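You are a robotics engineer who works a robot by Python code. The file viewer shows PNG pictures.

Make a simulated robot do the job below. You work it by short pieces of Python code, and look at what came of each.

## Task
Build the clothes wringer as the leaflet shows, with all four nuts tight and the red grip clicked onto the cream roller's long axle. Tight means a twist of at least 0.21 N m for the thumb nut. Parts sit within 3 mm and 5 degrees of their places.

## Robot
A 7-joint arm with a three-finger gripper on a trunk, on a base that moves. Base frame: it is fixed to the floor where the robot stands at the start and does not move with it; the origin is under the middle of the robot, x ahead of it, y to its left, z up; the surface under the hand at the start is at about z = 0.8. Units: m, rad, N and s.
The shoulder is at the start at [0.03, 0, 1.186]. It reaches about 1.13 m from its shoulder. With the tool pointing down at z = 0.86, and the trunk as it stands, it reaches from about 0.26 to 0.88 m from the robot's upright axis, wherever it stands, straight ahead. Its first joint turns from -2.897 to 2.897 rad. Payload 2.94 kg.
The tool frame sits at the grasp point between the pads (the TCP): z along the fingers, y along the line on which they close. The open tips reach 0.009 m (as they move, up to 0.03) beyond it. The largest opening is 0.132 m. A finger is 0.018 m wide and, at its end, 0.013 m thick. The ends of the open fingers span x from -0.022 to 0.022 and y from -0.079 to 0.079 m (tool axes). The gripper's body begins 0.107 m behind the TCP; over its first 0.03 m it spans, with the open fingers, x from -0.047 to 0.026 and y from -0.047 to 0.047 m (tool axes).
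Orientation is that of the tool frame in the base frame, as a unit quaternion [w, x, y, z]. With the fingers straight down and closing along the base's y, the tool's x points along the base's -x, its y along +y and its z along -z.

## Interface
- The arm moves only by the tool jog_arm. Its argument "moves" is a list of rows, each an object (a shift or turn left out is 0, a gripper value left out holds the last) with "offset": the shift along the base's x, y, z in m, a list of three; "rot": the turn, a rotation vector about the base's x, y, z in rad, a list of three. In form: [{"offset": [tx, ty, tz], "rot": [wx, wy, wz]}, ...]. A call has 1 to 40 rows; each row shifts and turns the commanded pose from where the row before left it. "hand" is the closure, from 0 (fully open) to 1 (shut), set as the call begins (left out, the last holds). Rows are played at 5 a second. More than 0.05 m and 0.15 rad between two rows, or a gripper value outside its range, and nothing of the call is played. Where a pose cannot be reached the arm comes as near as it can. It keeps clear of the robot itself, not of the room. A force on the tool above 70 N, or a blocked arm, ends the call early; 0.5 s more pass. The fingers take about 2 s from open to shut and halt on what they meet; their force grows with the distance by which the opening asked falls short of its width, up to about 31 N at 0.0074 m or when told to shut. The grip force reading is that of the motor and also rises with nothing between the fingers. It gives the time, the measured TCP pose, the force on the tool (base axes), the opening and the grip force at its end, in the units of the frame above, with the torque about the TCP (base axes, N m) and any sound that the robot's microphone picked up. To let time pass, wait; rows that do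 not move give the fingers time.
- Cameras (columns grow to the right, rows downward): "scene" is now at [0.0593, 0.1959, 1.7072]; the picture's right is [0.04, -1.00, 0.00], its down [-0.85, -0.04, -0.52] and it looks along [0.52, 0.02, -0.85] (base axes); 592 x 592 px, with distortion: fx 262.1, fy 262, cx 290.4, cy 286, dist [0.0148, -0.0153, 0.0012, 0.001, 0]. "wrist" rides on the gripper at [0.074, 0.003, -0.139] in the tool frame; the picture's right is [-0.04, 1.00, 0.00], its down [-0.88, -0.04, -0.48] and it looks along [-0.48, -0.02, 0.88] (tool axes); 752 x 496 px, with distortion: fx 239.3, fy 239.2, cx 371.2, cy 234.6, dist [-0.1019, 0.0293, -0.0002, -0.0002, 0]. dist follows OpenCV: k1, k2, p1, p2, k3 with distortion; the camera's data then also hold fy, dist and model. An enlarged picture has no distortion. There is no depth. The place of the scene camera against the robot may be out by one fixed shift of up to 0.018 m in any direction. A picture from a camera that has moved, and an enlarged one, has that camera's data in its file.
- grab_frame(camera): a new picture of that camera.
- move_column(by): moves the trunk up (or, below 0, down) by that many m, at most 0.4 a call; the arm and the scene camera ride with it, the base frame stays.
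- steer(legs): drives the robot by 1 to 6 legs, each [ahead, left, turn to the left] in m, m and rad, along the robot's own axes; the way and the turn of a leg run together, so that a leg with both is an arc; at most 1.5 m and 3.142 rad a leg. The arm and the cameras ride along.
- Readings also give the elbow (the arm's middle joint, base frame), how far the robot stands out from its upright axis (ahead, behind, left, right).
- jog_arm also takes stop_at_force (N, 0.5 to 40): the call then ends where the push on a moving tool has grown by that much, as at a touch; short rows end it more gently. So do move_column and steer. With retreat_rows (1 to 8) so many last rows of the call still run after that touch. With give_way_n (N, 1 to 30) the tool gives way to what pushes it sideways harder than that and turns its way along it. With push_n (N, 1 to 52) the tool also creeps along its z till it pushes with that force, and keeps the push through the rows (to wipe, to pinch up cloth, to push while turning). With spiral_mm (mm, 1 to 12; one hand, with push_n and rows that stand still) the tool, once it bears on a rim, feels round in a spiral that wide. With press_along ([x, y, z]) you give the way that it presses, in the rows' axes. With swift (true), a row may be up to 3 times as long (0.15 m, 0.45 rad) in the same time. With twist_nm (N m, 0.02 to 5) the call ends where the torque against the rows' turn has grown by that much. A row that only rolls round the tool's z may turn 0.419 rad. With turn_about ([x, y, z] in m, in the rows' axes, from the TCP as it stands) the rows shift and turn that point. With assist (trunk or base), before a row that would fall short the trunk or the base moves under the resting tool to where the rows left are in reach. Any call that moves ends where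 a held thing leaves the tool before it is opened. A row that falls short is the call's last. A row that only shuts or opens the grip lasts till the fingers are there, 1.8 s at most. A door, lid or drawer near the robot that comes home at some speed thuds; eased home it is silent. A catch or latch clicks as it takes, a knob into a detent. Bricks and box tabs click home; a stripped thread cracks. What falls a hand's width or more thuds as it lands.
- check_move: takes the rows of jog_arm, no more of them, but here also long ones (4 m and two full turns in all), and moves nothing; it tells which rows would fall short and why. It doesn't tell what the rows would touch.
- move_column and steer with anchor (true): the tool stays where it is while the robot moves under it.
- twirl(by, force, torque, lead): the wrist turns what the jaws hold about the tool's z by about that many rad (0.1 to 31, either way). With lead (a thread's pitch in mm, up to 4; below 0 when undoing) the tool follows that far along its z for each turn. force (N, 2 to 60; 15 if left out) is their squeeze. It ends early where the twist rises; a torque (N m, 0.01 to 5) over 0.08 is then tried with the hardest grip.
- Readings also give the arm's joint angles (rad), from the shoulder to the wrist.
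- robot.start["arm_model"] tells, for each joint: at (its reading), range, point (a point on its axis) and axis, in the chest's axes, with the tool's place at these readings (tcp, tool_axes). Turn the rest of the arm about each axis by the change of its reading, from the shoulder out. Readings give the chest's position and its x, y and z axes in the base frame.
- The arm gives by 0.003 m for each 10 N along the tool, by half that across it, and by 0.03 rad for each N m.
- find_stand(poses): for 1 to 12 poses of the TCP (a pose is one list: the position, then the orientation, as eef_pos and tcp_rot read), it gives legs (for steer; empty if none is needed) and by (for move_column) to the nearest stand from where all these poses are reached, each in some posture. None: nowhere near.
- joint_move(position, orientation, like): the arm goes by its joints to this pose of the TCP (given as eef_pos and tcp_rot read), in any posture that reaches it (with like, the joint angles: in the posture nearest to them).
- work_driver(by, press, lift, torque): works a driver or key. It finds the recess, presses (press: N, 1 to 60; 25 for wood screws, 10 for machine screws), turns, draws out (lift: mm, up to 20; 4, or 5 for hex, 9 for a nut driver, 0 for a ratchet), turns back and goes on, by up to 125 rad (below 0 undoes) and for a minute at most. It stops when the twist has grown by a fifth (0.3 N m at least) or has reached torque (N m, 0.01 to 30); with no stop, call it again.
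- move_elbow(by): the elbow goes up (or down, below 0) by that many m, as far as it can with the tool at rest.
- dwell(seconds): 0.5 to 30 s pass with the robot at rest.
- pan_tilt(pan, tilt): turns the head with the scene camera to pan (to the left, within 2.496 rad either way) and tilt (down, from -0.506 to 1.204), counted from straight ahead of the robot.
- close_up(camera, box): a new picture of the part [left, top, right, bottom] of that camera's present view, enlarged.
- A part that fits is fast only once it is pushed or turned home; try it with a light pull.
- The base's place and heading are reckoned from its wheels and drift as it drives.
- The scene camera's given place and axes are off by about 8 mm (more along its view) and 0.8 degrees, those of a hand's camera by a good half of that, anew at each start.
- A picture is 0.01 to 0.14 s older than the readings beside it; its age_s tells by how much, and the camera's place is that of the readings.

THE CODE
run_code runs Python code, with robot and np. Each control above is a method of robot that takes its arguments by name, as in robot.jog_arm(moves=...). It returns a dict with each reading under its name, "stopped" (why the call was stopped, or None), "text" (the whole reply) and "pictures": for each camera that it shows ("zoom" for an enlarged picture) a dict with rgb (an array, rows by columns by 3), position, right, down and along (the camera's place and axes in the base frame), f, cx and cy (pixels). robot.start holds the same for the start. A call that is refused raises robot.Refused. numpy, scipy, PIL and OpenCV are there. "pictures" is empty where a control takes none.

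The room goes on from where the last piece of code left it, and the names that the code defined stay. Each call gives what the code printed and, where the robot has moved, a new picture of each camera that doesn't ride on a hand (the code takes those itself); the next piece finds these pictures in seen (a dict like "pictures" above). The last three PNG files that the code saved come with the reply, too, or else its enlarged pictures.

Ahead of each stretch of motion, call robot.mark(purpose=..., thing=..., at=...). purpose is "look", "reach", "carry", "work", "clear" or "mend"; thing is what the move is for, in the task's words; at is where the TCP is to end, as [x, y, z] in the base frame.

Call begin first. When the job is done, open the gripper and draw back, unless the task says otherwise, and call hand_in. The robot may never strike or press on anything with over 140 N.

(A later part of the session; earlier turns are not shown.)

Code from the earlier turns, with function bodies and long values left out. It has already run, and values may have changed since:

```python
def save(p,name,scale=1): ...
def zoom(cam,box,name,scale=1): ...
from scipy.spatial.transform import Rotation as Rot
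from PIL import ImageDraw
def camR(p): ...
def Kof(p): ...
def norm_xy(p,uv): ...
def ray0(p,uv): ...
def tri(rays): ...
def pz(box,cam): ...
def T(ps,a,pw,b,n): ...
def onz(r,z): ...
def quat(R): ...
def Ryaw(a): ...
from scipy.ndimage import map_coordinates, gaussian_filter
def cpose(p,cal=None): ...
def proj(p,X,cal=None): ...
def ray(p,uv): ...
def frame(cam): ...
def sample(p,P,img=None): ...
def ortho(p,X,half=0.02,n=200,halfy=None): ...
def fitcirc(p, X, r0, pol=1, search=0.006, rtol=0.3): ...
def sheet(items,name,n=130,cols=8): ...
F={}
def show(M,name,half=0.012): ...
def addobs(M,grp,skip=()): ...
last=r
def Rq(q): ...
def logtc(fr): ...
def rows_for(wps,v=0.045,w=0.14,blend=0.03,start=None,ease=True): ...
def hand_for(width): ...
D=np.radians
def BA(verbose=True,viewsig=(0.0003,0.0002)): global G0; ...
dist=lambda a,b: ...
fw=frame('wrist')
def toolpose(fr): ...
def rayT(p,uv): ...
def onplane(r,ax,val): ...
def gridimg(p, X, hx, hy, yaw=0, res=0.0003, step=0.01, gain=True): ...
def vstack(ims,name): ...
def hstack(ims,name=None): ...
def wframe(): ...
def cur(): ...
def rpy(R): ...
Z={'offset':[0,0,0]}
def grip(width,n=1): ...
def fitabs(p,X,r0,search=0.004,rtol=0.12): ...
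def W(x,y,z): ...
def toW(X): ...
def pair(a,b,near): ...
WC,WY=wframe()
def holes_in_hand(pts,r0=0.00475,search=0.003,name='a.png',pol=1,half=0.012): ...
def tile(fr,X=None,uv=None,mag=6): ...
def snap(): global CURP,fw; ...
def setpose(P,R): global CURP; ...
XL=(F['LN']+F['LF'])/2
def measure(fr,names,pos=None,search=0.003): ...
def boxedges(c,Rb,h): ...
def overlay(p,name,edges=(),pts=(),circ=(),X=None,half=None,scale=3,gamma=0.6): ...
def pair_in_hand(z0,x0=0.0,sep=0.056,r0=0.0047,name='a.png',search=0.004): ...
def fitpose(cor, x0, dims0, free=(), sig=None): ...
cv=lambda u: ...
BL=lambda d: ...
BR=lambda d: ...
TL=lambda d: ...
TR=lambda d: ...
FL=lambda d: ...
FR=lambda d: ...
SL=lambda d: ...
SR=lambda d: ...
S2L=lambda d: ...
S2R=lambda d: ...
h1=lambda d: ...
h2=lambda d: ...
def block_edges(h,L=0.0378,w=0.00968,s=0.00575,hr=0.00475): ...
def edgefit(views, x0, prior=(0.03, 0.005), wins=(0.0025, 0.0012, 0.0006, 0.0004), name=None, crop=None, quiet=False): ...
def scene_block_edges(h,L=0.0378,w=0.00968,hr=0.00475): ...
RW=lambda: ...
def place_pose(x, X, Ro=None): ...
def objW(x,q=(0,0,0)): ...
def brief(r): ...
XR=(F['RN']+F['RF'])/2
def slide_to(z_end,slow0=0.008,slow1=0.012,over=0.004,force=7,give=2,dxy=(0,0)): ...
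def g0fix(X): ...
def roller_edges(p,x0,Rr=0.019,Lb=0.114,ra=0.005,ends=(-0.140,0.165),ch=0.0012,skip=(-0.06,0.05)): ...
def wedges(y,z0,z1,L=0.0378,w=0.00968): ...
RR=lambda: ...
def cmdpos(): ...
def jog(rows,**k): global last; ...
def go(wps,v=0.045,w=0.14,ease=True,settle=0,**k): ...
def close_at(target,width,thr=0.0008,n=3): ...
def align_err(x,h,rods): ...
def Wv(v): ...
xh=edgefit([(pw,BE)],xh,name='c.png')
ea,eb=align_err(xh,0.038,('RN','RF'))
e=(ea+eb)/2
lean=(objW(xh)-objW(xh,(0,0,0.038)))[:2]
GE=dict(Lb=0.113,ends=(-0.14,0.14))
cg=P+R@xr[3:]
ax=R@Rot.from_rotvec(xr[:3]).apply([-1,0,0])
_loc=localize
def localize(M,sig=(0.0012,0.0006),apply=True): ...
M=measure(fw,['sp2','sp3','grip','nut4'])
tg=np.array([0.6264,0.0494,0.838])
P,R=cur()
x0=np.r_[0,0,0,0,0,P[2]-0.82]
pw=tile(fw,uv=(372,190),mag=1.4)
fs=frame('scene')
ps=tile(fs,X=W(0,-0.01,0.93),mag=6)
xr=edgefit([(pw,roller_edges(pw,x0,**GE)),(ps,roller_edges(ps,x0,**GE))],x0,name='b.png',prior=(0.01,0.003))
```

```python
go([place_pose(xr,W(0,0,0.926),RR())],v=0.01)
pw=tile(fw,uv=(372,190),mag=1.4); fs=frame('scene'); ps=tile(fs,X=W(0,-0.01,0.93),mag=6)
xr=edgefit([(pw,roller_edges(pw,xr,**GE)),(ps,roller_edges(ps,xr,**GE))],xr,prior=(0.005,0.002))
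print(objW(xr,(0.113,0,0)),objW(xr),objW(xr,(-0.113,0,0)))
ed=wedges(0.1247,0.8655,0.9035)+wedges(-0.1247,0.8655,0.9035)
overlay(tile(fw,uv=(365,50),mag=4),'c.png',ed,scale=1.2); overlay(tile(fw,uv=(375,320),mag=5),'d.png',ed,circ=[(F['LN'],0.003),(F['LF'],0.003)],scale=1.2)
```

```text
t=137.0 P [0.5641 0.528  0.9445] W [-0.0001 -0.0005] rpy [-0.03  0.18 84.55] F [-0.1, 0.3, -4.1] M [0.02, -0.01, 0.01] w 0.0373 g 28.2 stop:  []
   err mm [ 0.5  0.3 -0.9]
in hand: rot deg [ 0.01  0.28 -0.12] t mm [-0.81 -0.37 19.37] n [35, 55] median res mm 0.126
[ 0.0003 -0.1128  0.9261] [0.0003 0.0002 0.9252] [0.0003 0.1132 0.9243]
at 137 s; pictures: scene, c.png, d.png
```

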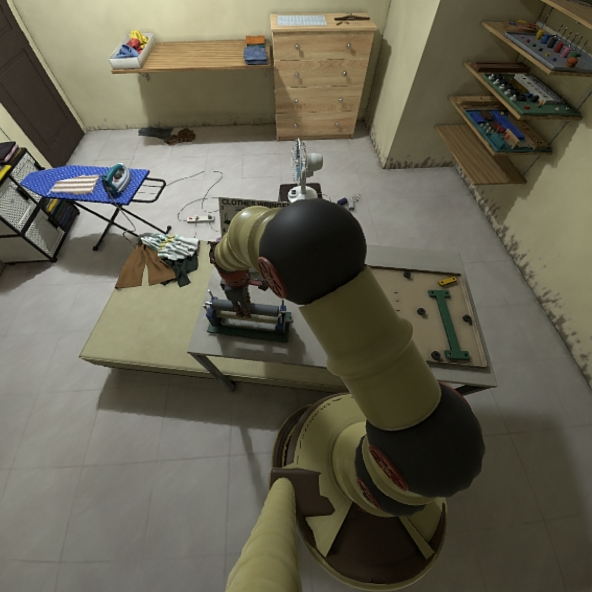

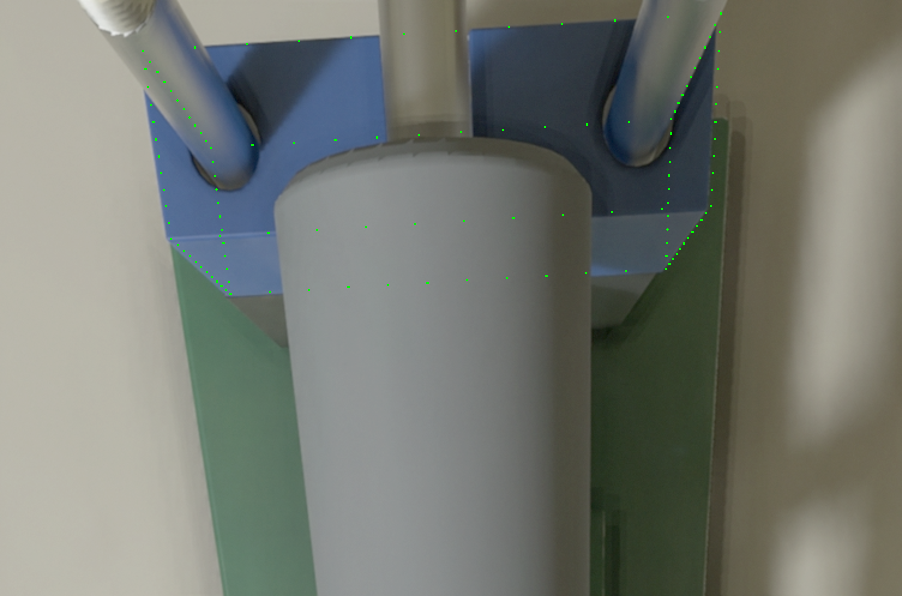

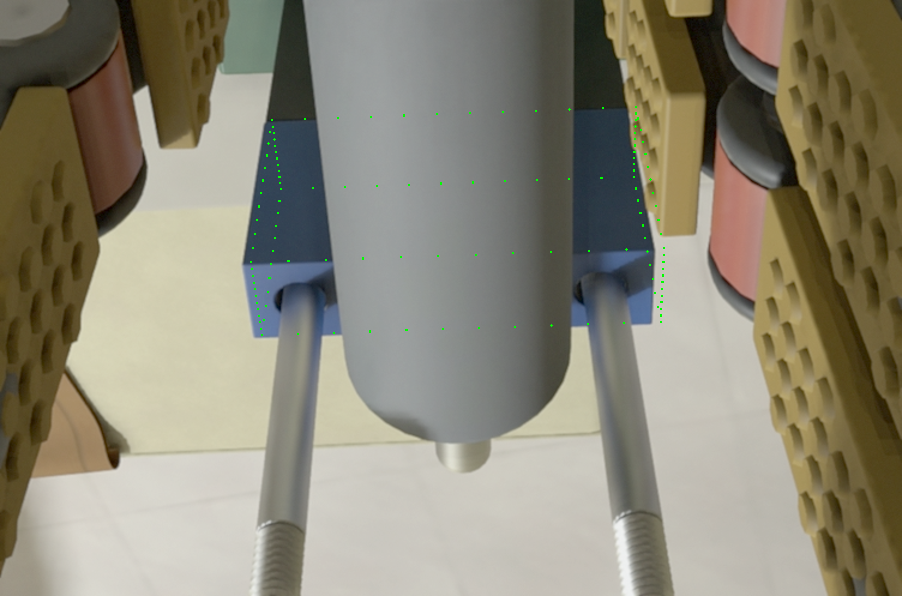

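```python
P,R=cur(); R1=Rot.from_rotvec([0,0,D(-0.25)]).as_matrix()@R; P1=P+[0.0006,0,-0.002]
jog(rows_for([(P1,R1,0.003),(P1+[0,0,-0.031],R1,0.003)],ease=False),stop_at_force=6)
print(objW(xr,(0.113,0,0)),objW(xr),objW(xr,(-0.113,0,0)))
fs=frame('scene'); ps=tile(fs,X=W(0,-0.01,0.89),mag=6); save(ps,'s.png',1.6); save(tile(fw,uv=(365,50),mag=4),'c.png')
```

```text
t=140.2 P [0.5641 0.5272 0.9152] W [-0.0001 -0.0013] rpy [ 0.01 -0.21 84.12] F [-0.2, -0.3, -3.3] M [0.01, 0.02, 0.0] w 0.0373 g 28.6 stop: stopped in row 12: the force on the tool changed by as much as was asked; the commanded pose now lies on the r []
[-0.0006 -0.1134  0.896 ] [ 0.0003 -0.0004  0.8959] [0.0011 0.1126 0.8957]
at 140 s; pictures: scene, s.png, c.png
```

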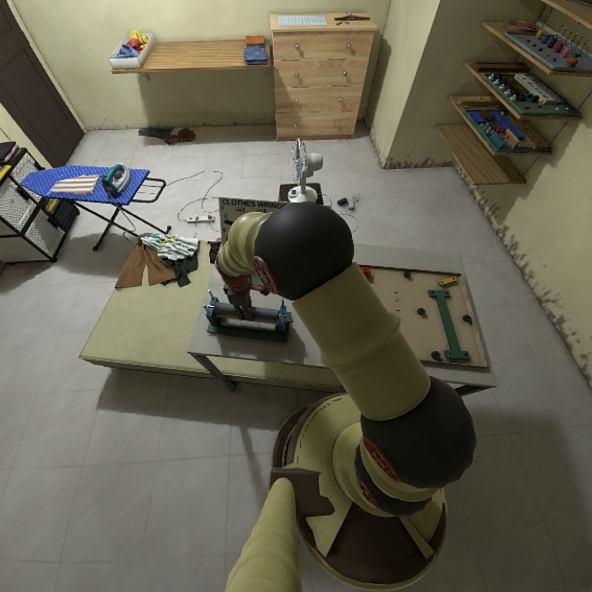

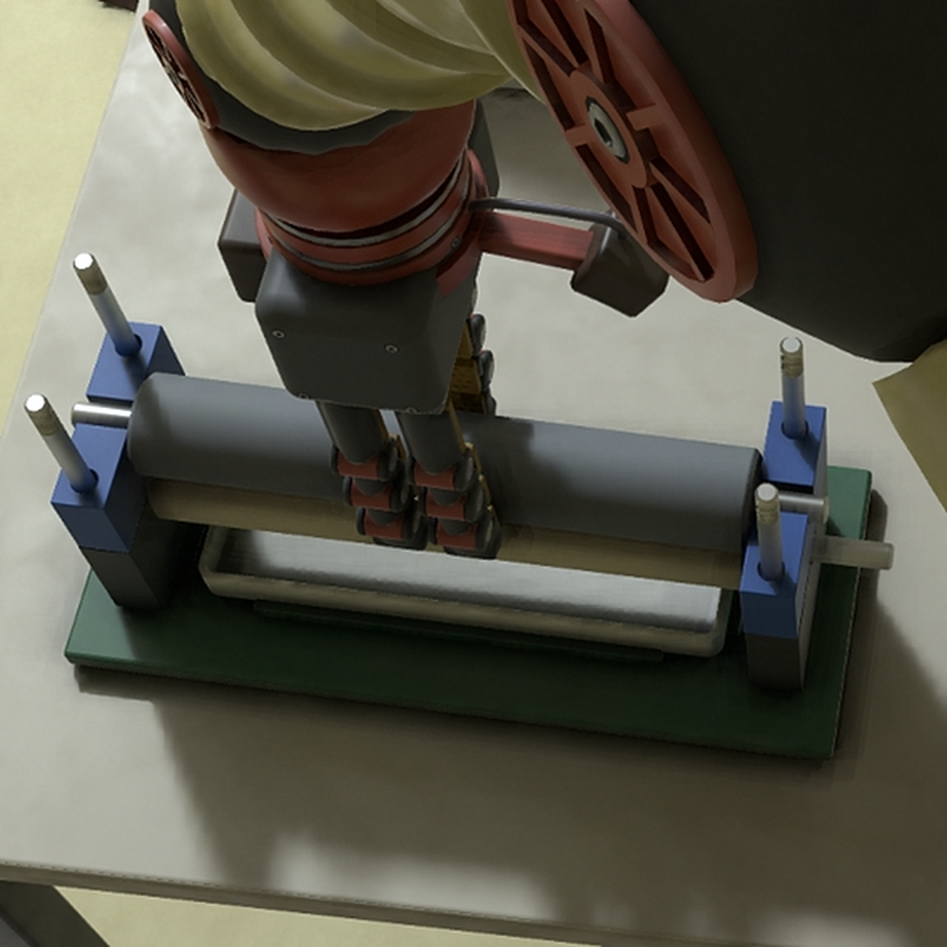

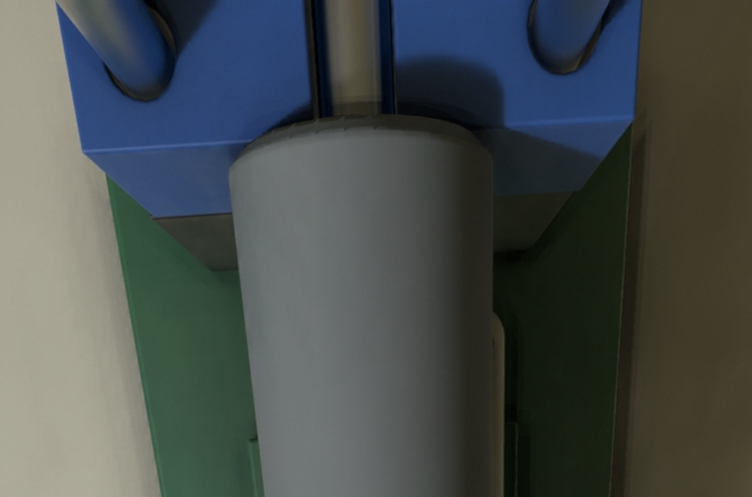

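```python
P,R=cur(); c,th=pair('yA1','yA2',D(66)); print(c,np.degrees(th))
tg=c+0.026*np.array([np.cos(th),np.sin(th),0]); tg[2]=0.8345
robot.mark(purpose='clear',thing='grey roller',at=[float(P[0]),float(P[1]),1.02])
jog([Z],hand=hand_for(0.052))
robot.mark(purpose='reach',thing='yellow cap',at=[float(v) for v in tg])
go([([P[0],P[1],1.0],None),([0.56,0.44,1.03],None),([0.545,0.29,1.0],Ryaw(th)),([tg[0],tg[1],0.91],None),([tg[0],tg[1],0.875],None)])
M=measure(fw,['sp1','sp2','sp3','yA1','yA2','sp4','grip']); show(M,'a.png'); localize(M); print(cur()[0],tg); save(fw,'w.png')
```

```text
[0.5262 0.1614 0.815 ] 66.1248291439626
t=140.9 P [0.5641 0.5268 0.9151] W [-0.     -0.0016] rpy [-0.43 -0.23 84.13] F [0.1, 0.1, -0.6] M [0.01, 0.0, 0.04] w 0.0515 g 0.1 stop:  ['mean force: [-0.09, 0.18, -0.76]']
   err mm [ 0.  -0.4 -0.1]
t=144.0 P [0.5371 0.1869 0.8759] W [ 0.0047 -0.3426] rpy [ 0.06  0.08 66.07] F [0.1, -0.1, 0.5] M [-0.02, -0.01, -0.01] w 0.0515 g 0.0 stop:  []
   err mm [0.4 1.8 0.9]
pose correction mm [ 0.25 -0.75 -1.32] +- [0.09 0.08 0.22] rot mrad [-0.07  1.12  1.17] res {'sp1': 0.2, 'sp2': 0.3, 'sp3': 0.2, 'yA1': 0.2, 'yA2': 0.5, 'sp4': 0.3, 'grip': 0.4}
[0.5373 0.1862 0.8746] [0.5367 0.1851 0.8345]
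at 144 s; pictures: scene, a.png, w.png
```

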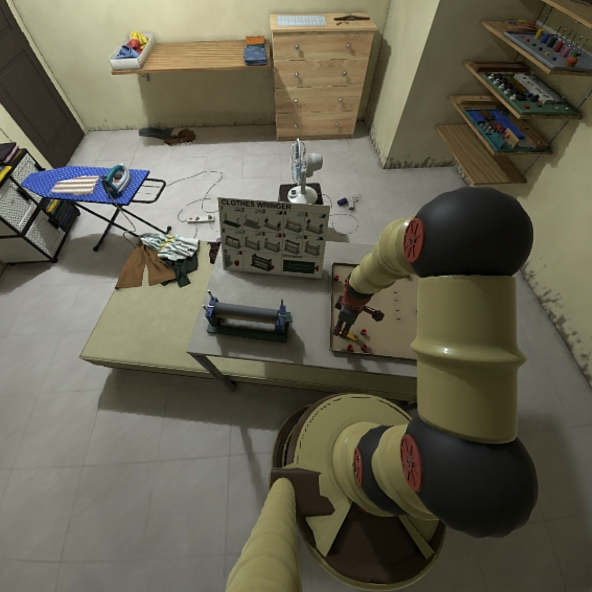

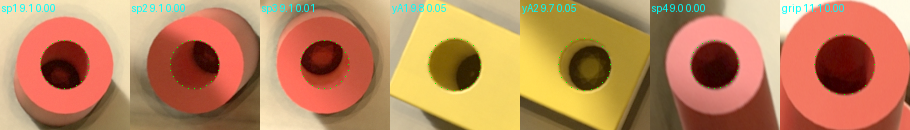

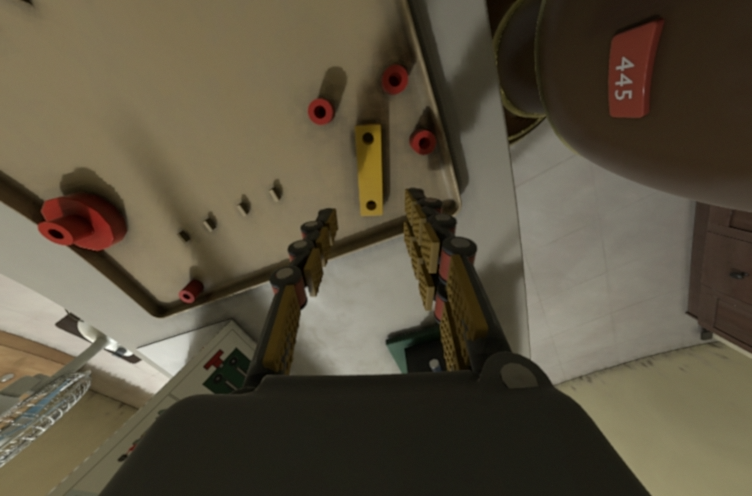

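```python
def cap_edges(L=0.0378,w=0.00968,hr=0.00475):
    E=[((L,-w*.8,0),(L,w*.8,0)),((-L,-w*.8,0),(-L,w*.8,0))]
    for sy in(-1,1): E+=[((L-.001,sy*w,0),(0.02,sy*w,0)),((0.018,sy*w,0),(0.0,sy*w,0))]
    pts=[];tan=[]
    for A,B in E:
        A=np.array(A);B=np.array(B)
        for t in np.linspace(0,1,12): pts.append(A+t*(B-A)); tan.append((B-A)/np.linalg.norm(B-A))
    for sx in(-1,1):
        for t in np.linspace(0,2*np.pi,24,endpoint=False): pts.append(np.array([sx*0.028+hr*np.cos(t),hr*np.sin(t),0])); tan.append(np.array([-np.sin(t),np.cos(t),0]))
    return np.array(pts),np.array(tan)
CE=cap_edges(); PRI=(np.array([0.003,0.02,0.01]),0.003)
go([(tg+[0,0,0.02],Ryaw(th)),(tg+[0,0,0.002],None,0.009)],v=0.012,hand=hand_for(0.034))
close_at(tg,0.010,n=4)
P,R=cur(); pw=tile(fw,uv=(368,182),mag=4.0); xg=edgefit([(pw,CE)],np.array([0,0,0,0.026,0,P[2]-0.815]),prior=PRI,name='a.png'); save(tile(fw,uv=(372,210),mag=3),'w.png')
```

```text
t=145.5 P [0.5368 0.1869 0.837 ] W [ 0.0044 -0.3426] rpy [ 0.01  0.22 66.15] F [-0.7, -0.1, 0.3] M [-0.02, 0.01, 0.01] w 0.0336 g 0.1 stop:  []
   err mm [0.1 1.8 0.5]
t=146.6 P [0.5374 0.1839 0.8344] W [ 0.0052 -0.3456] rpy [ 0.15  0.31 66.13] F [-0.8, -0.7, -0.5] M [-0.01, -0.01, -0.01] w 0.0201 g 30.7 stop:  ['mean force: [-0.01, 0.09, 0.11]']
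   err mm [ 0.7 -1.2 -0.1]
in hand: rot deg [0.02 1.76 0.14] t mm [27.17 -0.22 15.23] n [117] median res mm 0.026
at 147 s; pictures: scene, a.png, w.png
```

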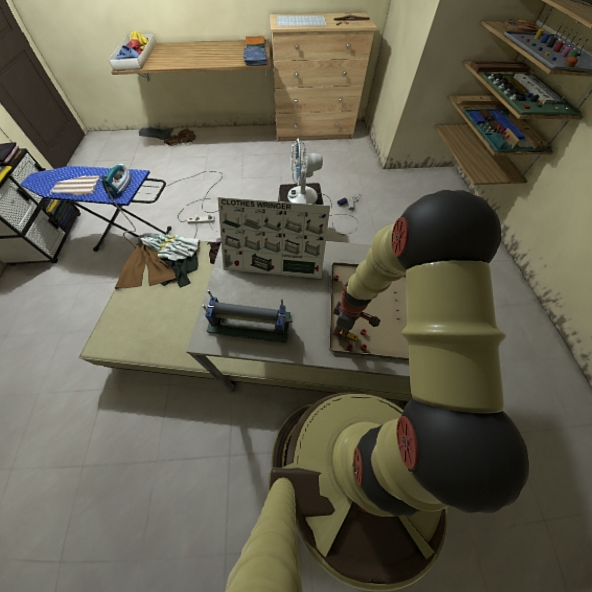

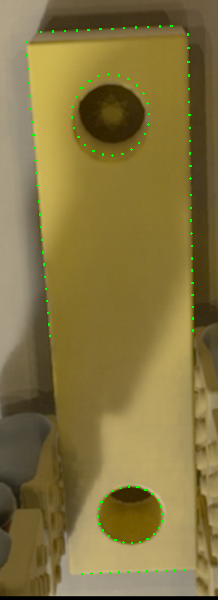

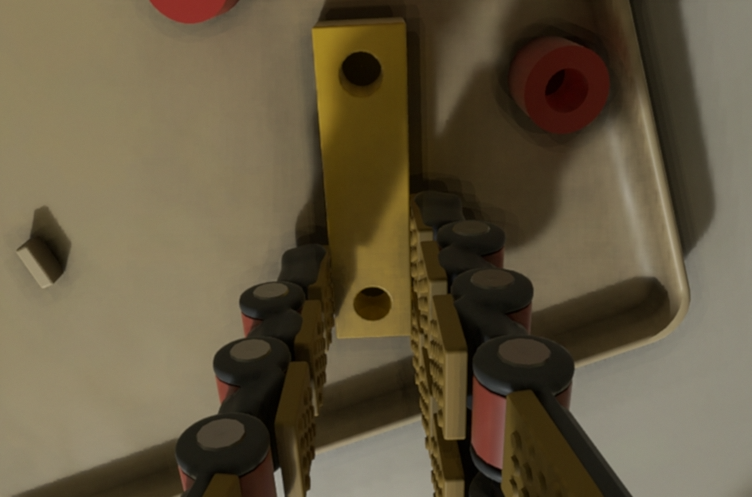

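```python
q,t=cap_edges(); q=np.r_[q,[[0.0378,y,0.014] for y in np.linspace(-0.008,0.008,12)]]; t=np.r_[t,[[0,1,0]]*12]; CE=(q,t)
def best_fit(views,x0,prior,dxs,name=None,wins=(0.0006,0.0004,0.0003)):
    Pt,Rt_=cur(); best=None
    for dx in dxs:
        x=edgefit(views,np.array(x0)+dx,prior=prior,wins=wins,quiet=True); s=0
        for p,(q,t) in views:
            g=gaussian_filter(255*(np.asarray(p['rgb'],np.float32)/255)**0.6,(0.8,0.8,0)); w_=lambda q:proj(p,Pt+(x[3:6]+Rot.from_rotvec(x[:3]).apply(q))@Rt_.T)
            u=w_(q); tn=w_(q+1e-4*t)-u; tn/=np.linalg.norm(tn,axis=1,keepdims=True); nn=np.c_[-tn[:,1],tn[:,0]]
            v=[np.stack([map_coordinates(g[...,c],[(u+k*nn)[:,1],(u+k*nn)[:,0]],order=1,mode='nearest') for c in range(3)],-1) for k in(-1,1)]
            s+=np.minimum(np.linalg.norm(v[0]-v[1],axis=1),10).sum()
        if best is None or s>best[0]: best=(s,x)
    return edgefit(views,best[1],prior=prior,wins=(0.0003,),name=name)
DX=[np.array([0,0,0,a,0,b]) for a in(-0.001,0,0.001) for b in(-0.002,0,0.002)]
xg=best_fit([(pw,CE)],np.array([0,0,0,0.026,-0.0003,P[2]-0.815]),PRI,DX,name='a.png')
tgt,Rt=place_pose(np.r_[0,0,xg[2:]],XL+[0,0,0.014+0.016]); P,R=cur()
robot.mark(purpose='carry',thing='yellow cap',at=[float(tgt[0]),float(tgt[1]),0.937])
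go([(P+[0,0,0.06],None,0.03),([0.56,0.29,1.02],Ryaw(D(35))),([0.575,0.42,1.04],Ryaw(D(12))),(tgt+[0,-0.04,0.015],Rt),(tgt,Rt)])
M=measure(fw,['RN','RF','LN','sp1','sp2','sp3']); show(M,'b.png'); localize(M)
pw=tile(fw,uv=(368,182),mag=4.0); xh=best_fit([(pw,CE)],xg,PRI,DX,name='c.png')
align_err(xh,0.014,('LN','LF'))
```

```text
in hand: rot deg [0.09 1.33 0.07] t mm [25.57 -0.35 18.39] n [132] median res mm 0.057
t=150.4 P [0.6003 0.6498 1.0171] W [0.0246 0.1242] rpy [-0.09 -0.58 -5.29] F [-0.5, 0.5, -0.5] M [-0.03, 0.0, 0.01] w 0.0201 g 31.2 stop:  []
   err mm [-1.1 -0.9  1.7]
pose correction mm [-1.   -0.18 -0.05] +- [0.2  0.16 0.3 ] rot mrad [-0.48 -0.16  4.95] res {'RN': 0.9, 'RF': 0.6, 'LN': 1.6}
in hand: rot deg [0.15 0.58 0.07] t mm [25.67 -0.27 18.91] n [132] median res mm 0.066
near [-1.9 -1.5 17. ] far [-1.8 -1.2 16.9]
at 150 s; pictures: scene, a.png, b.png, c.png
```

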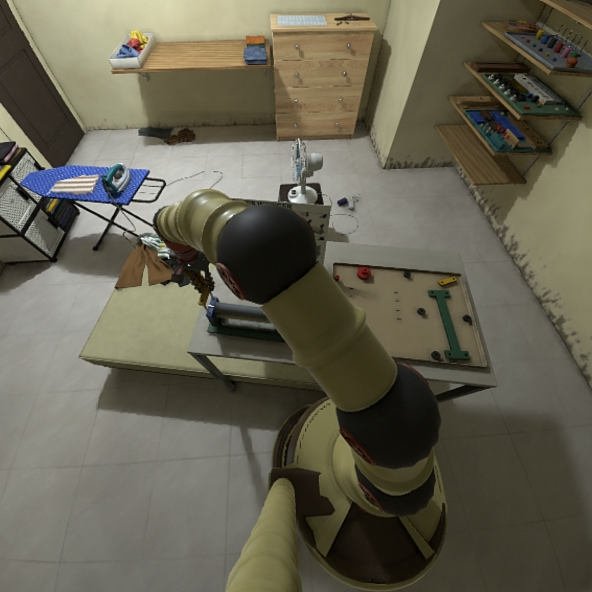

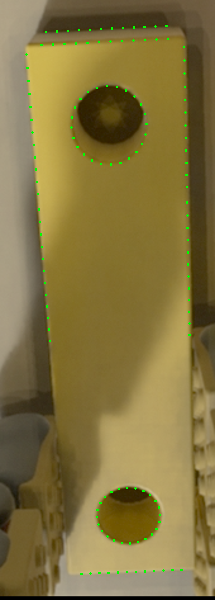

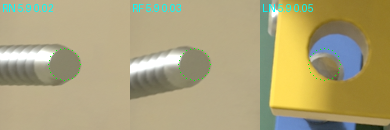

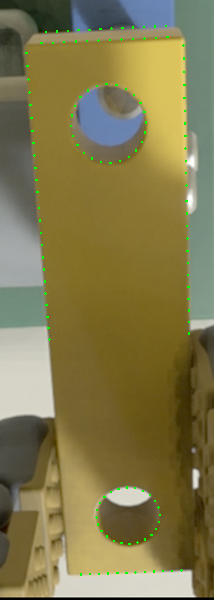

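```python
snap(); P,R=cur(); print(P,toW(P))
pz6=tile(fw,X=F['LN'],mag=6)
Ro=Rot.from_rotvec(xh[:3]); hole=lambda z:P+R@(xh[3:]+Ro.apply([0.028,0,z]))
overlay(pz6,'a.png',edges=wedges(0.1247,0.8655,0.9035),circ=[(F['LN'],0.003),(F['LN']-[0,0,0.001],0.004),(hole(0.014),0.00475),(hole(0),0.00475)],X=F['LN'],half=130,scale=3.5)
fs=frame('scene'); ps=tile(fs,X=F['LN']+[0.03,0,0])
overlay(ps,'b.png',edges=boxedges(P+R@(xh[3:]+[0,0,0.007]),R@Ro.as_matrix(),[0.0378,0.00968,0.007]),circ=[(F['LN'],0.003),(F['LF'],0.003),(hole(0),0.00475)],X=F['LN']+[0.025,0,0.01],half=90,scale=5)
```

```text
[0.6003 0.6498 1.0171] [0.0246 0.1242 1.0171]
at 150 s; pictures: a.png, b.png
```

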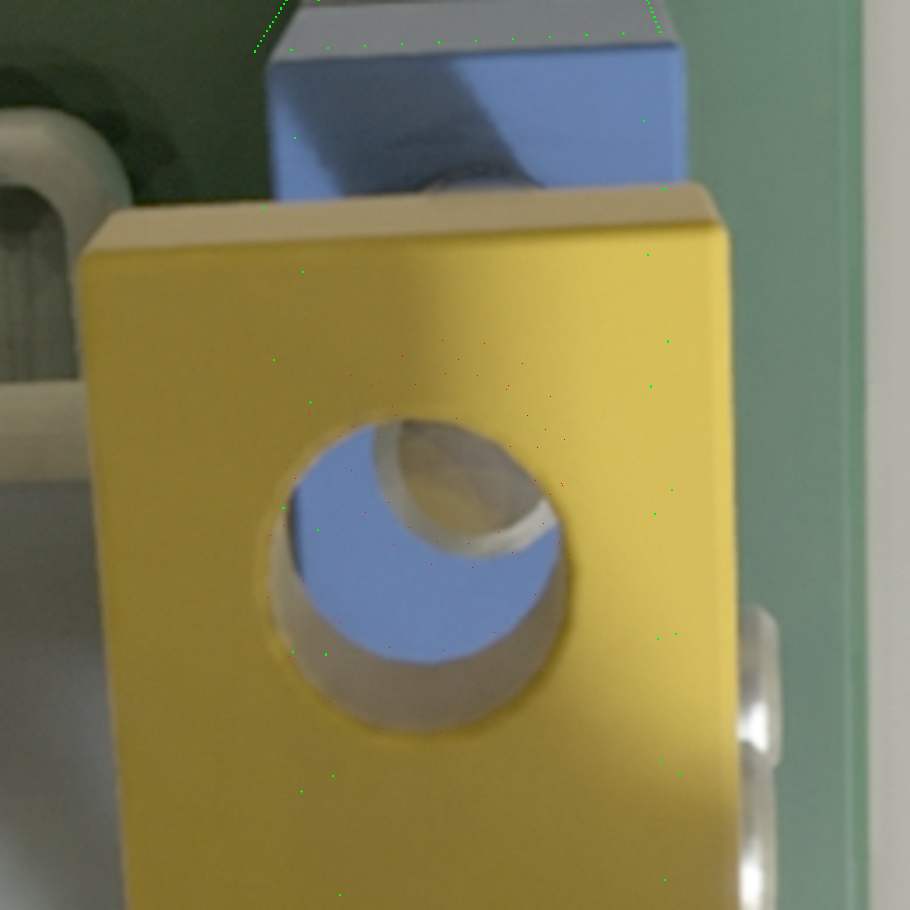

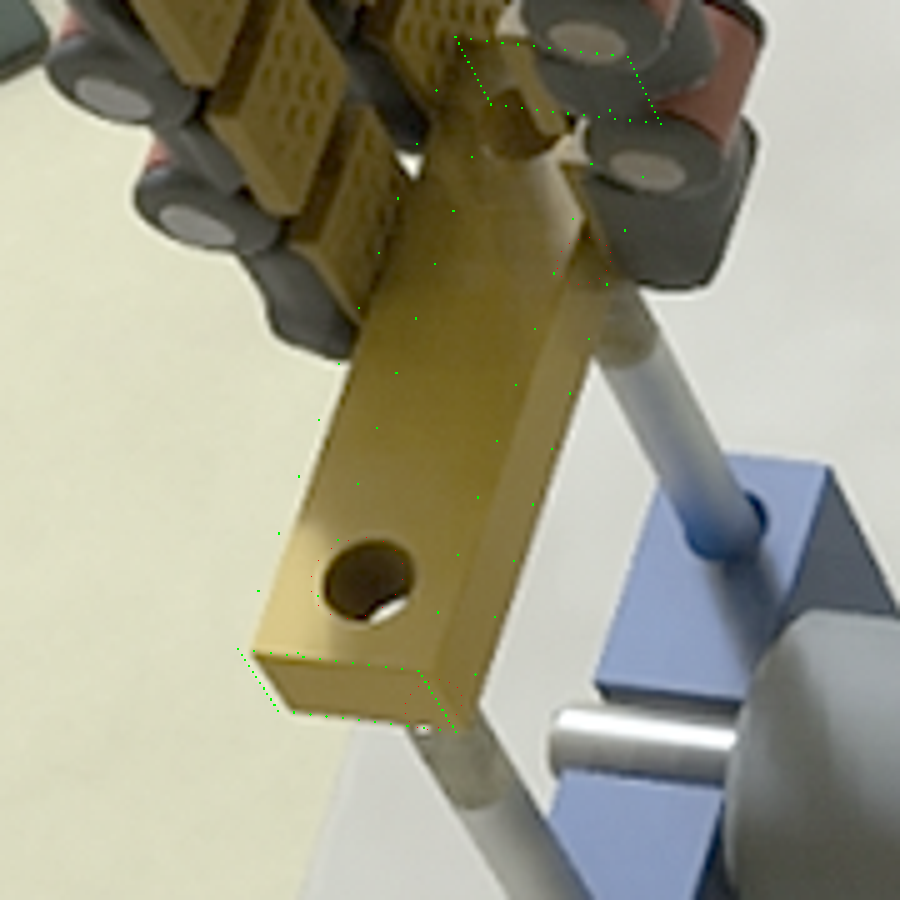

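```python
setpose(P+[0,-0.0011,0],R); xh[1]=D(0.3)
go([place_pose(xh,XL+[0,0,0.014+0.004])],v=0.01)
def thru(rod,x,h,name='a.png',hx=0.028):
    P,R=cur(); p=tile(fw,X=F[rod],mag=6); Ro=Rot.from_rotvec(x[:3]); hole=lambda z:P+R@(x[3:]+Ro.apply([hx,0,z]))
    im=overlay(p,None,X=F[rod],half=90,scale=4); d=ImageDraw.Draw(im); u0=proj(p,F[rod])[0]; l,t=int(u0[0]-90),int(u0[1]-90)
    th=np.linspace(0,2*np.pi,36,endpoint=False); U=np.c_[np.cos(th),np.sin(th),0*th]
    for C,r_,col in[(F[rod],0.003,(255,0,0)),(F[rod]-[0,0,0.001],0.004,(255,0,0)),(hole(h),0.00475,(0,255,0)),(hole(0),0.00475,(0,255,0))]:
        for u in (proj(p,C+r_*U)-[l,t]+0.5)*4-0.5: d.ellipse([u[0]-1,u[1]-1,u[0]+1,u[1]+1],fill=col)
    im.save(name); print('px per mm',4*p['f']/np.linalg.norm(F[rod]-p['position'])/1e3); return p
M=measure(fw,['RN','RF']); localize(M)
align_err(xh,0.014,('LN','LF')); thru('LN',xh,0.014)
```

```text
t=151.7 P [0.6006 0.651  1.0038] W [0.0247 0.1254] rpy [ 0.29  0.12 -5.37] F [-0.6, -0.4, -0.8] M [0.01, -0.01, 0.02] w 0.0201 g 30.4 stop:  []
   err mm [-0.8  0.5 -0.2]
pose correction mm [ 1.03  0.03 -0.02] +- [0.32 0.45 0.37] rot mrad [0.05 0.08 0.97] res {'RN': 0.5, 'RF': 0.3}
near [-0.1  0.6  4.2] far [-0.   0.6  3.7]
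px per mm 30.7437308468483
at 152 s; pictures: scene, a.png
```

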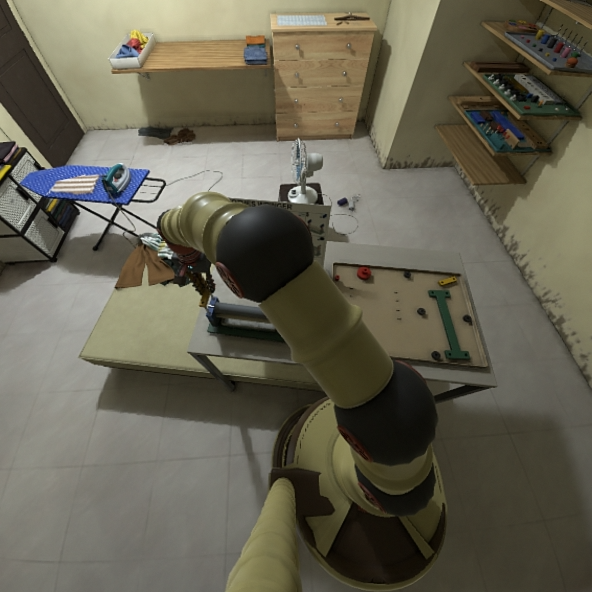

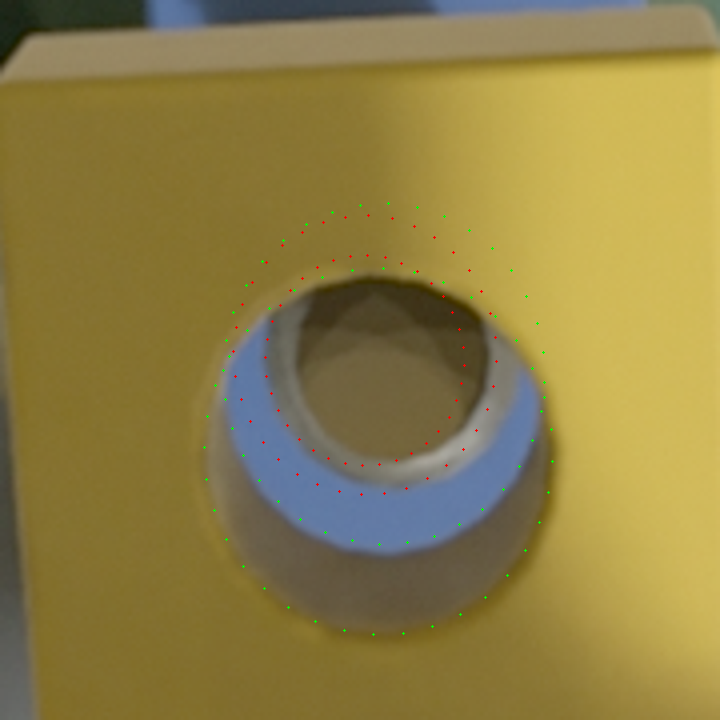

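```python
slide_to(0.9040+0.014+xh[5],force=6); print(objW(xh,(0,0,0.014)))
save(tile(fw,uv=(372,210),mag=3),'w.png')
```

```text
t=155.7 P [0.601  0.651  0.9375] W [0.0251 0.1255] rpy [ 0.18  0.21 -5.24] F [-1.0, -0.8, 1.6] M [-0.06, 0.03, 0.02] w 0.0201 g 31.0 stop: stopped in row 10: the force on the tool changed by as much as was asked; the commanded pose now lies on the r []
[-0.0007  0.1252  0.9047]
at 156 s; pictures: scene, w.png
```

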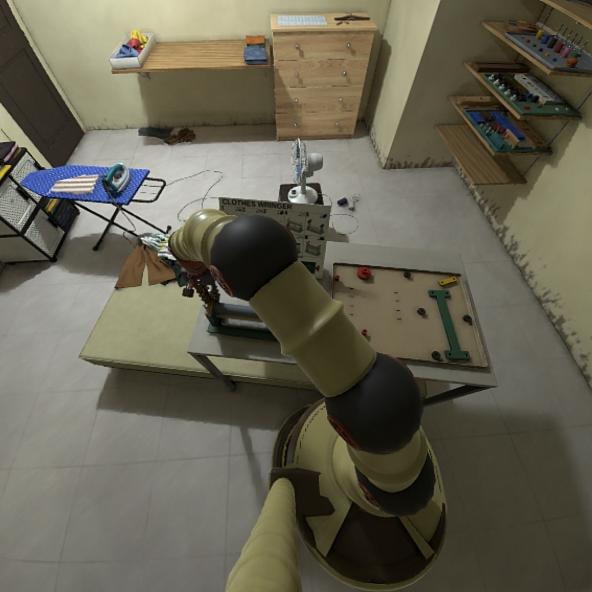

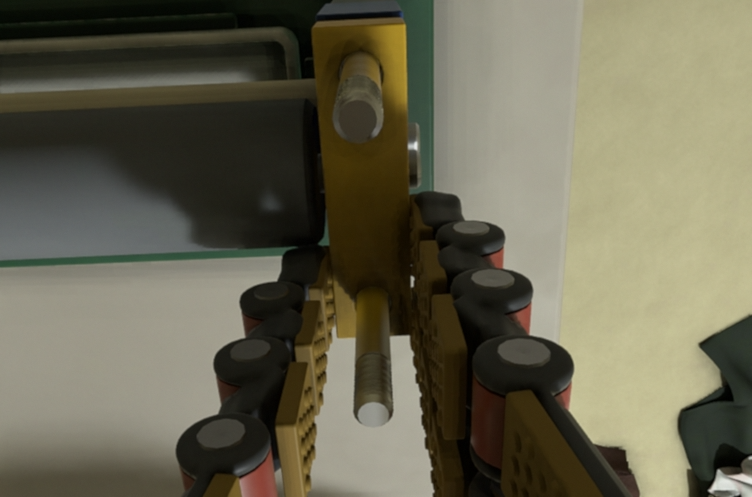

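```python
P,R=cur(); c,th=pair('yB1','yB2',D(110)); print(c,np.degrees(th))
tg=c+0.026*np.array([np.cos(th),np.sin(th),0]); tg[2]=0.8345
robot.mark(purpose='clear',thing='yellow cap',at=[float(P[0]),float(P[1]),1.02])
jog([Z],hand=hand_for(0.032))
robot.mark(purpose='reach',thing='second yellow cap',at=[float(v) for v in tg])
wp=[([P[0],P[1],1.025],RW()),([0.62,0.36,1.035],Ryaw(D(35))),([0.72,-0.10,0.96],Ryaw(D(95))),([tg[0],tg[1],0.895],Ryaw(th)),([tg[0],tg[1],0.875],None)]
ck=robot.check_move(moves=rows_for(wp))['text']; print(ck)
if ck.startswith('every'):
    go(wp); print(last['joint angles'])
    M=measure(fw,['yB1','yB2','bar3','bar4','nut4','nut2','nut3']); show(M,'a.png'); localize(M); print(cur()[0],tg); save(fw,'w.png')
    pw=tile(fw,X=tg,mag=2); gridimg(pw,[tg[0],tg[1],0.814],0.07,0.08,0,res=0.0002).save('b.png')
```

```text
[ 0.7763 -0.2656  0.8151] 110.08270809529147
t=156.6 P [0.6012 0.6511 0.9376] W [0.0254 0.1255] rpy [ 0.17  0.22 -5.24] F [0.9, 1.5, 1.0] M [0.02, 0.0, 0.01] w 0.032 g 0.0 stop:  ['mean force: [-0.01, 0.04, 0.47]']
   err mm [0.2 0.1 0.1]
every row is in reach
t=162.9 P [ 0.7677 -0.2417  0.8741] W [ 0.2741 -0.748 ] rpy [ -0.07  -0.03 110.09] F [0.8, 0.9, 0.8] M [0.02, 0.02, -0.02] w 0.0322 g 0.1 stop:  []
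   err mm [ 0.3 -0.5 -0.9]
[0.595, 0.86, 0.389, 0.97, 0.002, 0.918, -2.519]
pose correction mm [-0.56  0.1  -0.1 ] +- [0.13 0.13 0.25] rot mrad [-0.    0.22 -0.82] res {'yB1': 0.3, 'yB2': 0.2, 'nut3': 0.4}
[ 0.7672 -0.2416  0.874 ] [ 0.7674 -0.2412  0.8345]
at 163 s; pictures: scene, a.png, w.png, b.png
```

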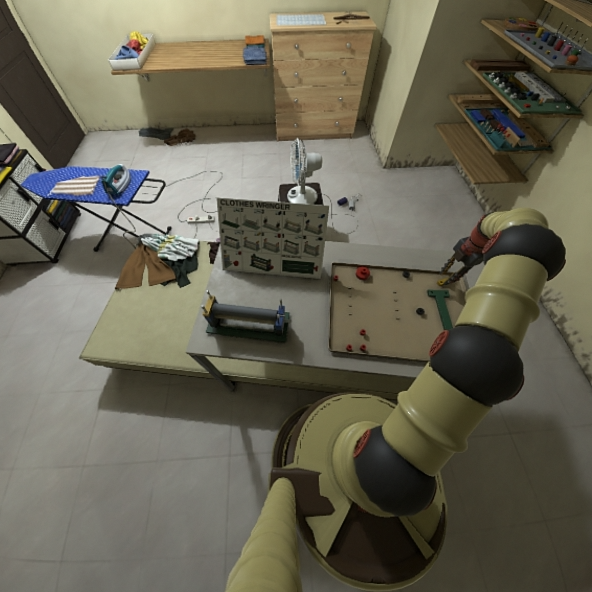

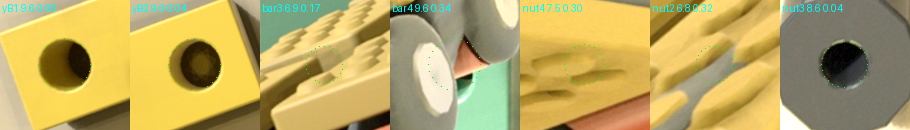

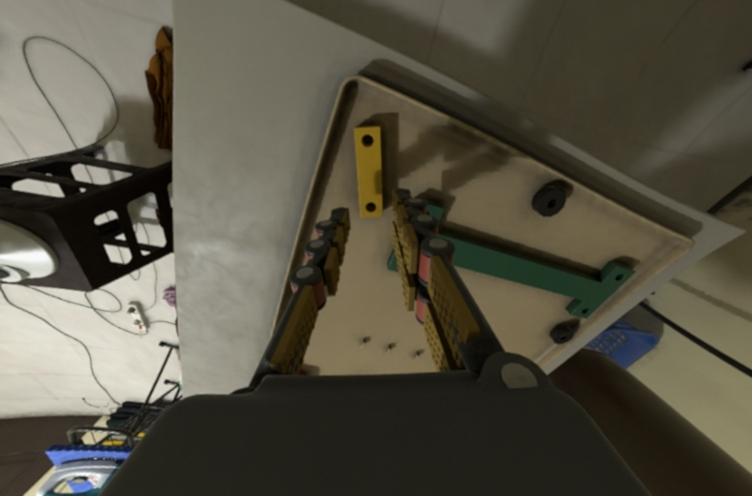

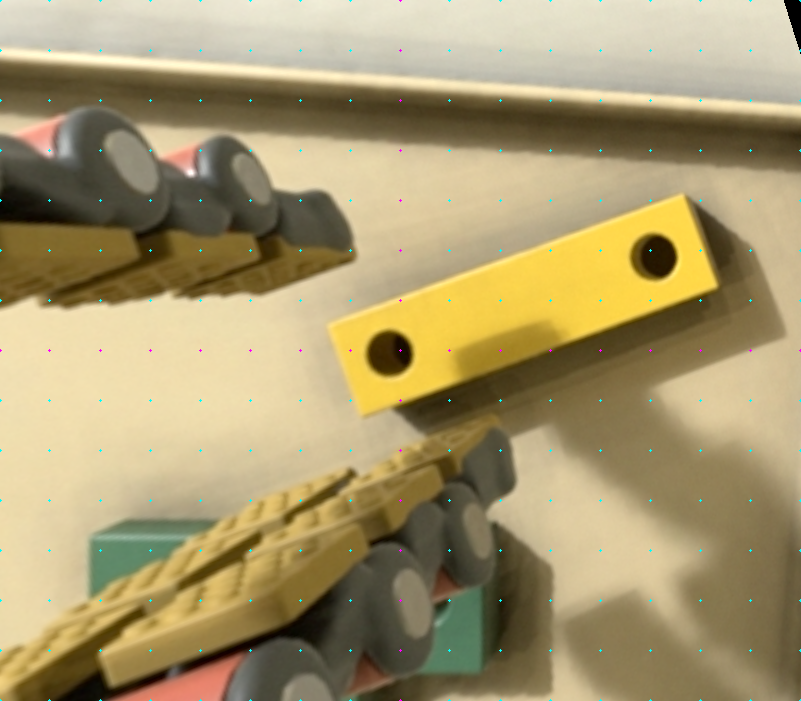

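```python
tg=c+0.0255*np.array([np.cos(th),np.sin(th),0]); tg[2]=0.8345
go([(tg+[0.0005,0,0.001],Ryaw(th))],v=0.008,hand=hand_for(0.028),stop_at_force=5,ease=False)
if last['stopped'] is None:
    close_at(tg,0.010,n=4)
    P,R=cur(); pw=tile(fw,uv=(368,182),mag=4.0); xg=best_fit([(pw,CE)],np.array([0,0,0,0.0255,-0.0003,P[2]-0.815]),PRI,DX,name='a.png')
    RB=lambda:Ryaw(WY+np.pi)
    tgt,Rt=place_pose(np.r_[0,0,xg[2:]],XR+[0,0,0.014+0.016],RB())
    robot.mark(purpose='carry',thing='second yellow cap',at=[float(tgt[0]),float(tgt[1]),0.937])
    wp=[(P+[0,0,0.05],None,0.03),([0.62,0.12,1.0],Ryaw(D(152))),(tgt+[0.008,-0.06,0.015],Ryaw(D(170))),(tgt,Rt)]
    print(robot.check_move(moves=rows_for(wp))['text'])
```

```text
t=165.2 P [ 0.7683 -0.2413  0.8362] W [ 0.2747 -0.7475] rpy [  0.09  -0.32 110.14] F [0.1, -0.5, -0.7] M [-0.01, 0.03, -0.02] w 0.0281 g 0.1 stop:  []
   err mm [0.2 0.4 0.7]
t=167.0 P [ 0.7667 -0.241   0.8345] W [ 0.273  -0.7473] rpy [  0.3    0.07 110.07] F [0.5, 0.1, 0.2] M [0.01, -0.03, -0.02] w 0.0199 g 27.6 stop:  ['mean force: [0.03, 0.05, -0.15]']
   err mm [-0.9  0.7  0. ]
in hand: rot deg [0.07 1.23 0.08] t mm [26.22 -0.44 17.27] n [132] median res mm 0.041
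every row is in reach
at 167 s; pictures: scene, a.png
```

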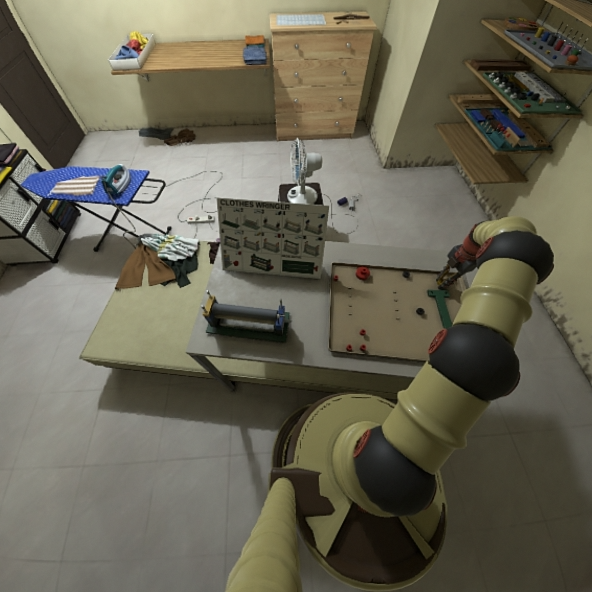

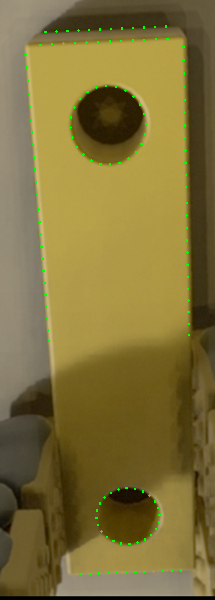

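```python
go(wp)
M=measure(fw,['LN','LF','sp1','sp2','sp3','sp4']); show(M,'b.png'); localize(M)
PRI=(np.array([0.002,0.003,0.01]),np.array([0.003,0.003,0.001]))
pw=tile(fw,uv=(368,182),mag=4.0); xh=best_fit([(pw,CE)],np.r_[0,0,xg[2:5],0.019],PRI,DX[3:6],name='c.png')
align_err(xh,0.014,('RF','RN')); thru('RF',xh,0.014)
```

```text
t=171.2 P [0.5276 0.4065 1.0159] W [-0.0252 -0.1248] rpy [ -0.31  -0.25 174.72] F [-0.1, 0.1, -0.2] M [0.01, 0.02, 0.01] w 0.0199 g 27.3 stop:  []
   err mm [1.  0.3 1.9]
pose correction mm [-0.6   0.06  0.12] +- [0.14 0.33 0.07] rot mrad [-0.41  0.67 -1.68] res {'LN': 0.3, 'LF': 0.2, 'sp1': 0.2, 'sp2': 0.2, 'sp3': 0.4}
in hand: rot deg [ 0.01 -1.46 -0.  ] t mm [26.64 -0.43 19.71] n [131] median res mm 0.068
near [ 0.3  0.5 14.6] far [ 0.2  0.5 16.2]
px per mm 28.735837073053354
at 171 s; pictures: scene, b.png, c.png, a.png
```

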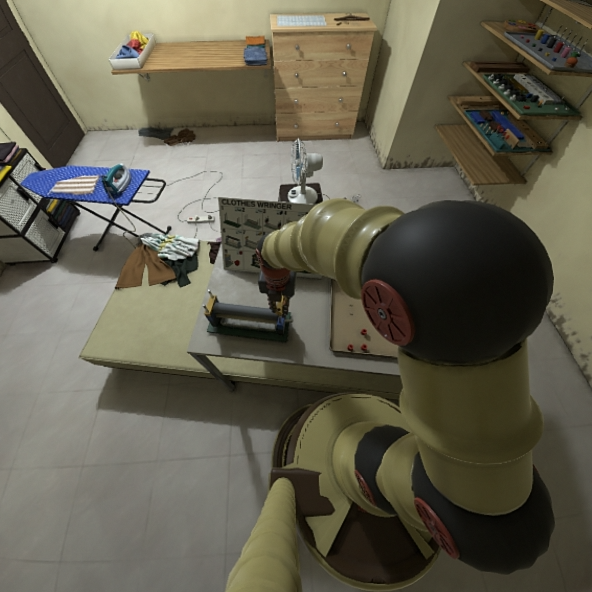

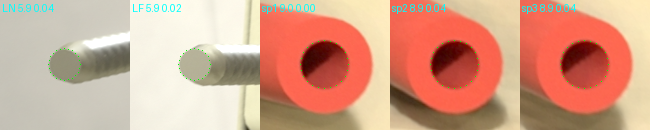

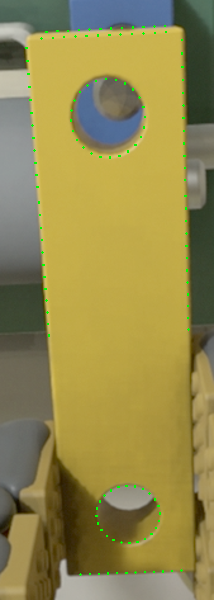

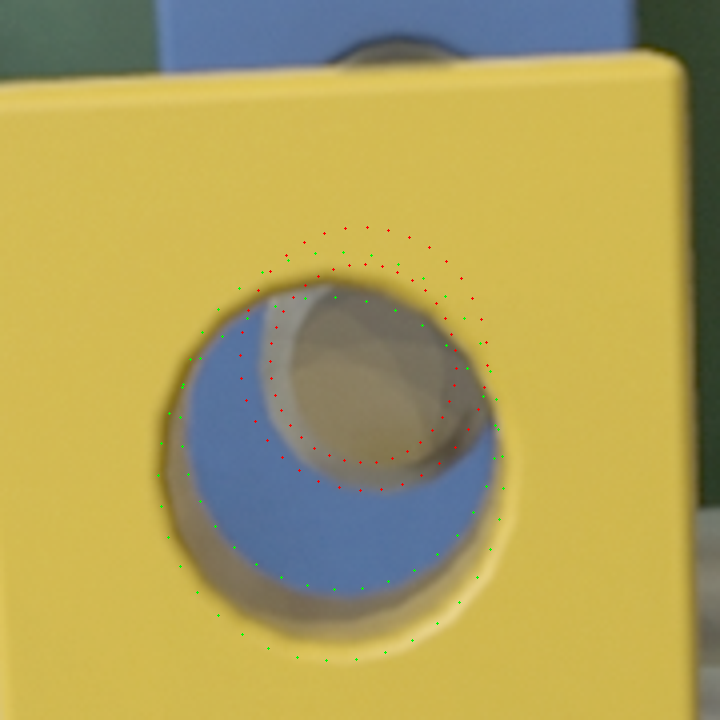

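```python
q,t=cap_edges()
for sx,span in((1,1.1),(-1,0.6)):
    a=np.pi+np.linspace(-span,span,16); q=np.r_[q,np.c_[sx*0.028+0.00475*np.cos(a),0.00475*np.sin(a),0*a+0.014]]; t=np.r_[t,np.c_[-np.sin(a),np.cos(a),0*a]]
CE2=(q,t); PRI2=(np.array([0.002,0.03,0.01]),0.003)
def pitchvars(x,ang):
    out=[]
    for a in ang:
        for dz in(-0.001,0.001):
            piv=np.array([0,0,0.024]); Rr=Rot.from_rotvec([0,a,0]); out.append(np.r_[0,a,0,piv+Rr.apply(x[3:]-piv)-x[3:]+[0,0,dz]])
    return out
xb=np.r_[0,0,0,0.026,-0.0004,0.0185]
xh=best_fit([(pw,CE2)],xb,PRI2,pitchvars(xb,D([0,-2,-3,-4,-5,-6])),name='c.png')
align_err(xh,0.014,('RF','RN')); thru('RF',xh,0.014)
fs=frame('scene'); ps=tile(fs,X=XR); P,R=cur(); Ro=Rot.from_rotvec(xh[:3])
overlay(ps,'b.png',edges=boxedges(P+R@(xh[3:]+Ro.apply([0,0,0.007])),R@Ro.as_matrix(),[0.0378,0.00968,0.007]),circ=[(F['RN'],0.003),(F['RF'],0.003)],X=XR+[0,0,0.01],half=90,scale=4)
```

```text
in hand: rot deg [-0.07 -4.37 -0.14] t mm [27.04 -0.48 20.21] n [152] median res mm 0.070
near [-0.1  0.6 12.7] far [ 0.   0.4 17.2]
px per mm 28.735837073053354
at 171 s; pictures: c.png, a.png, b.png
```

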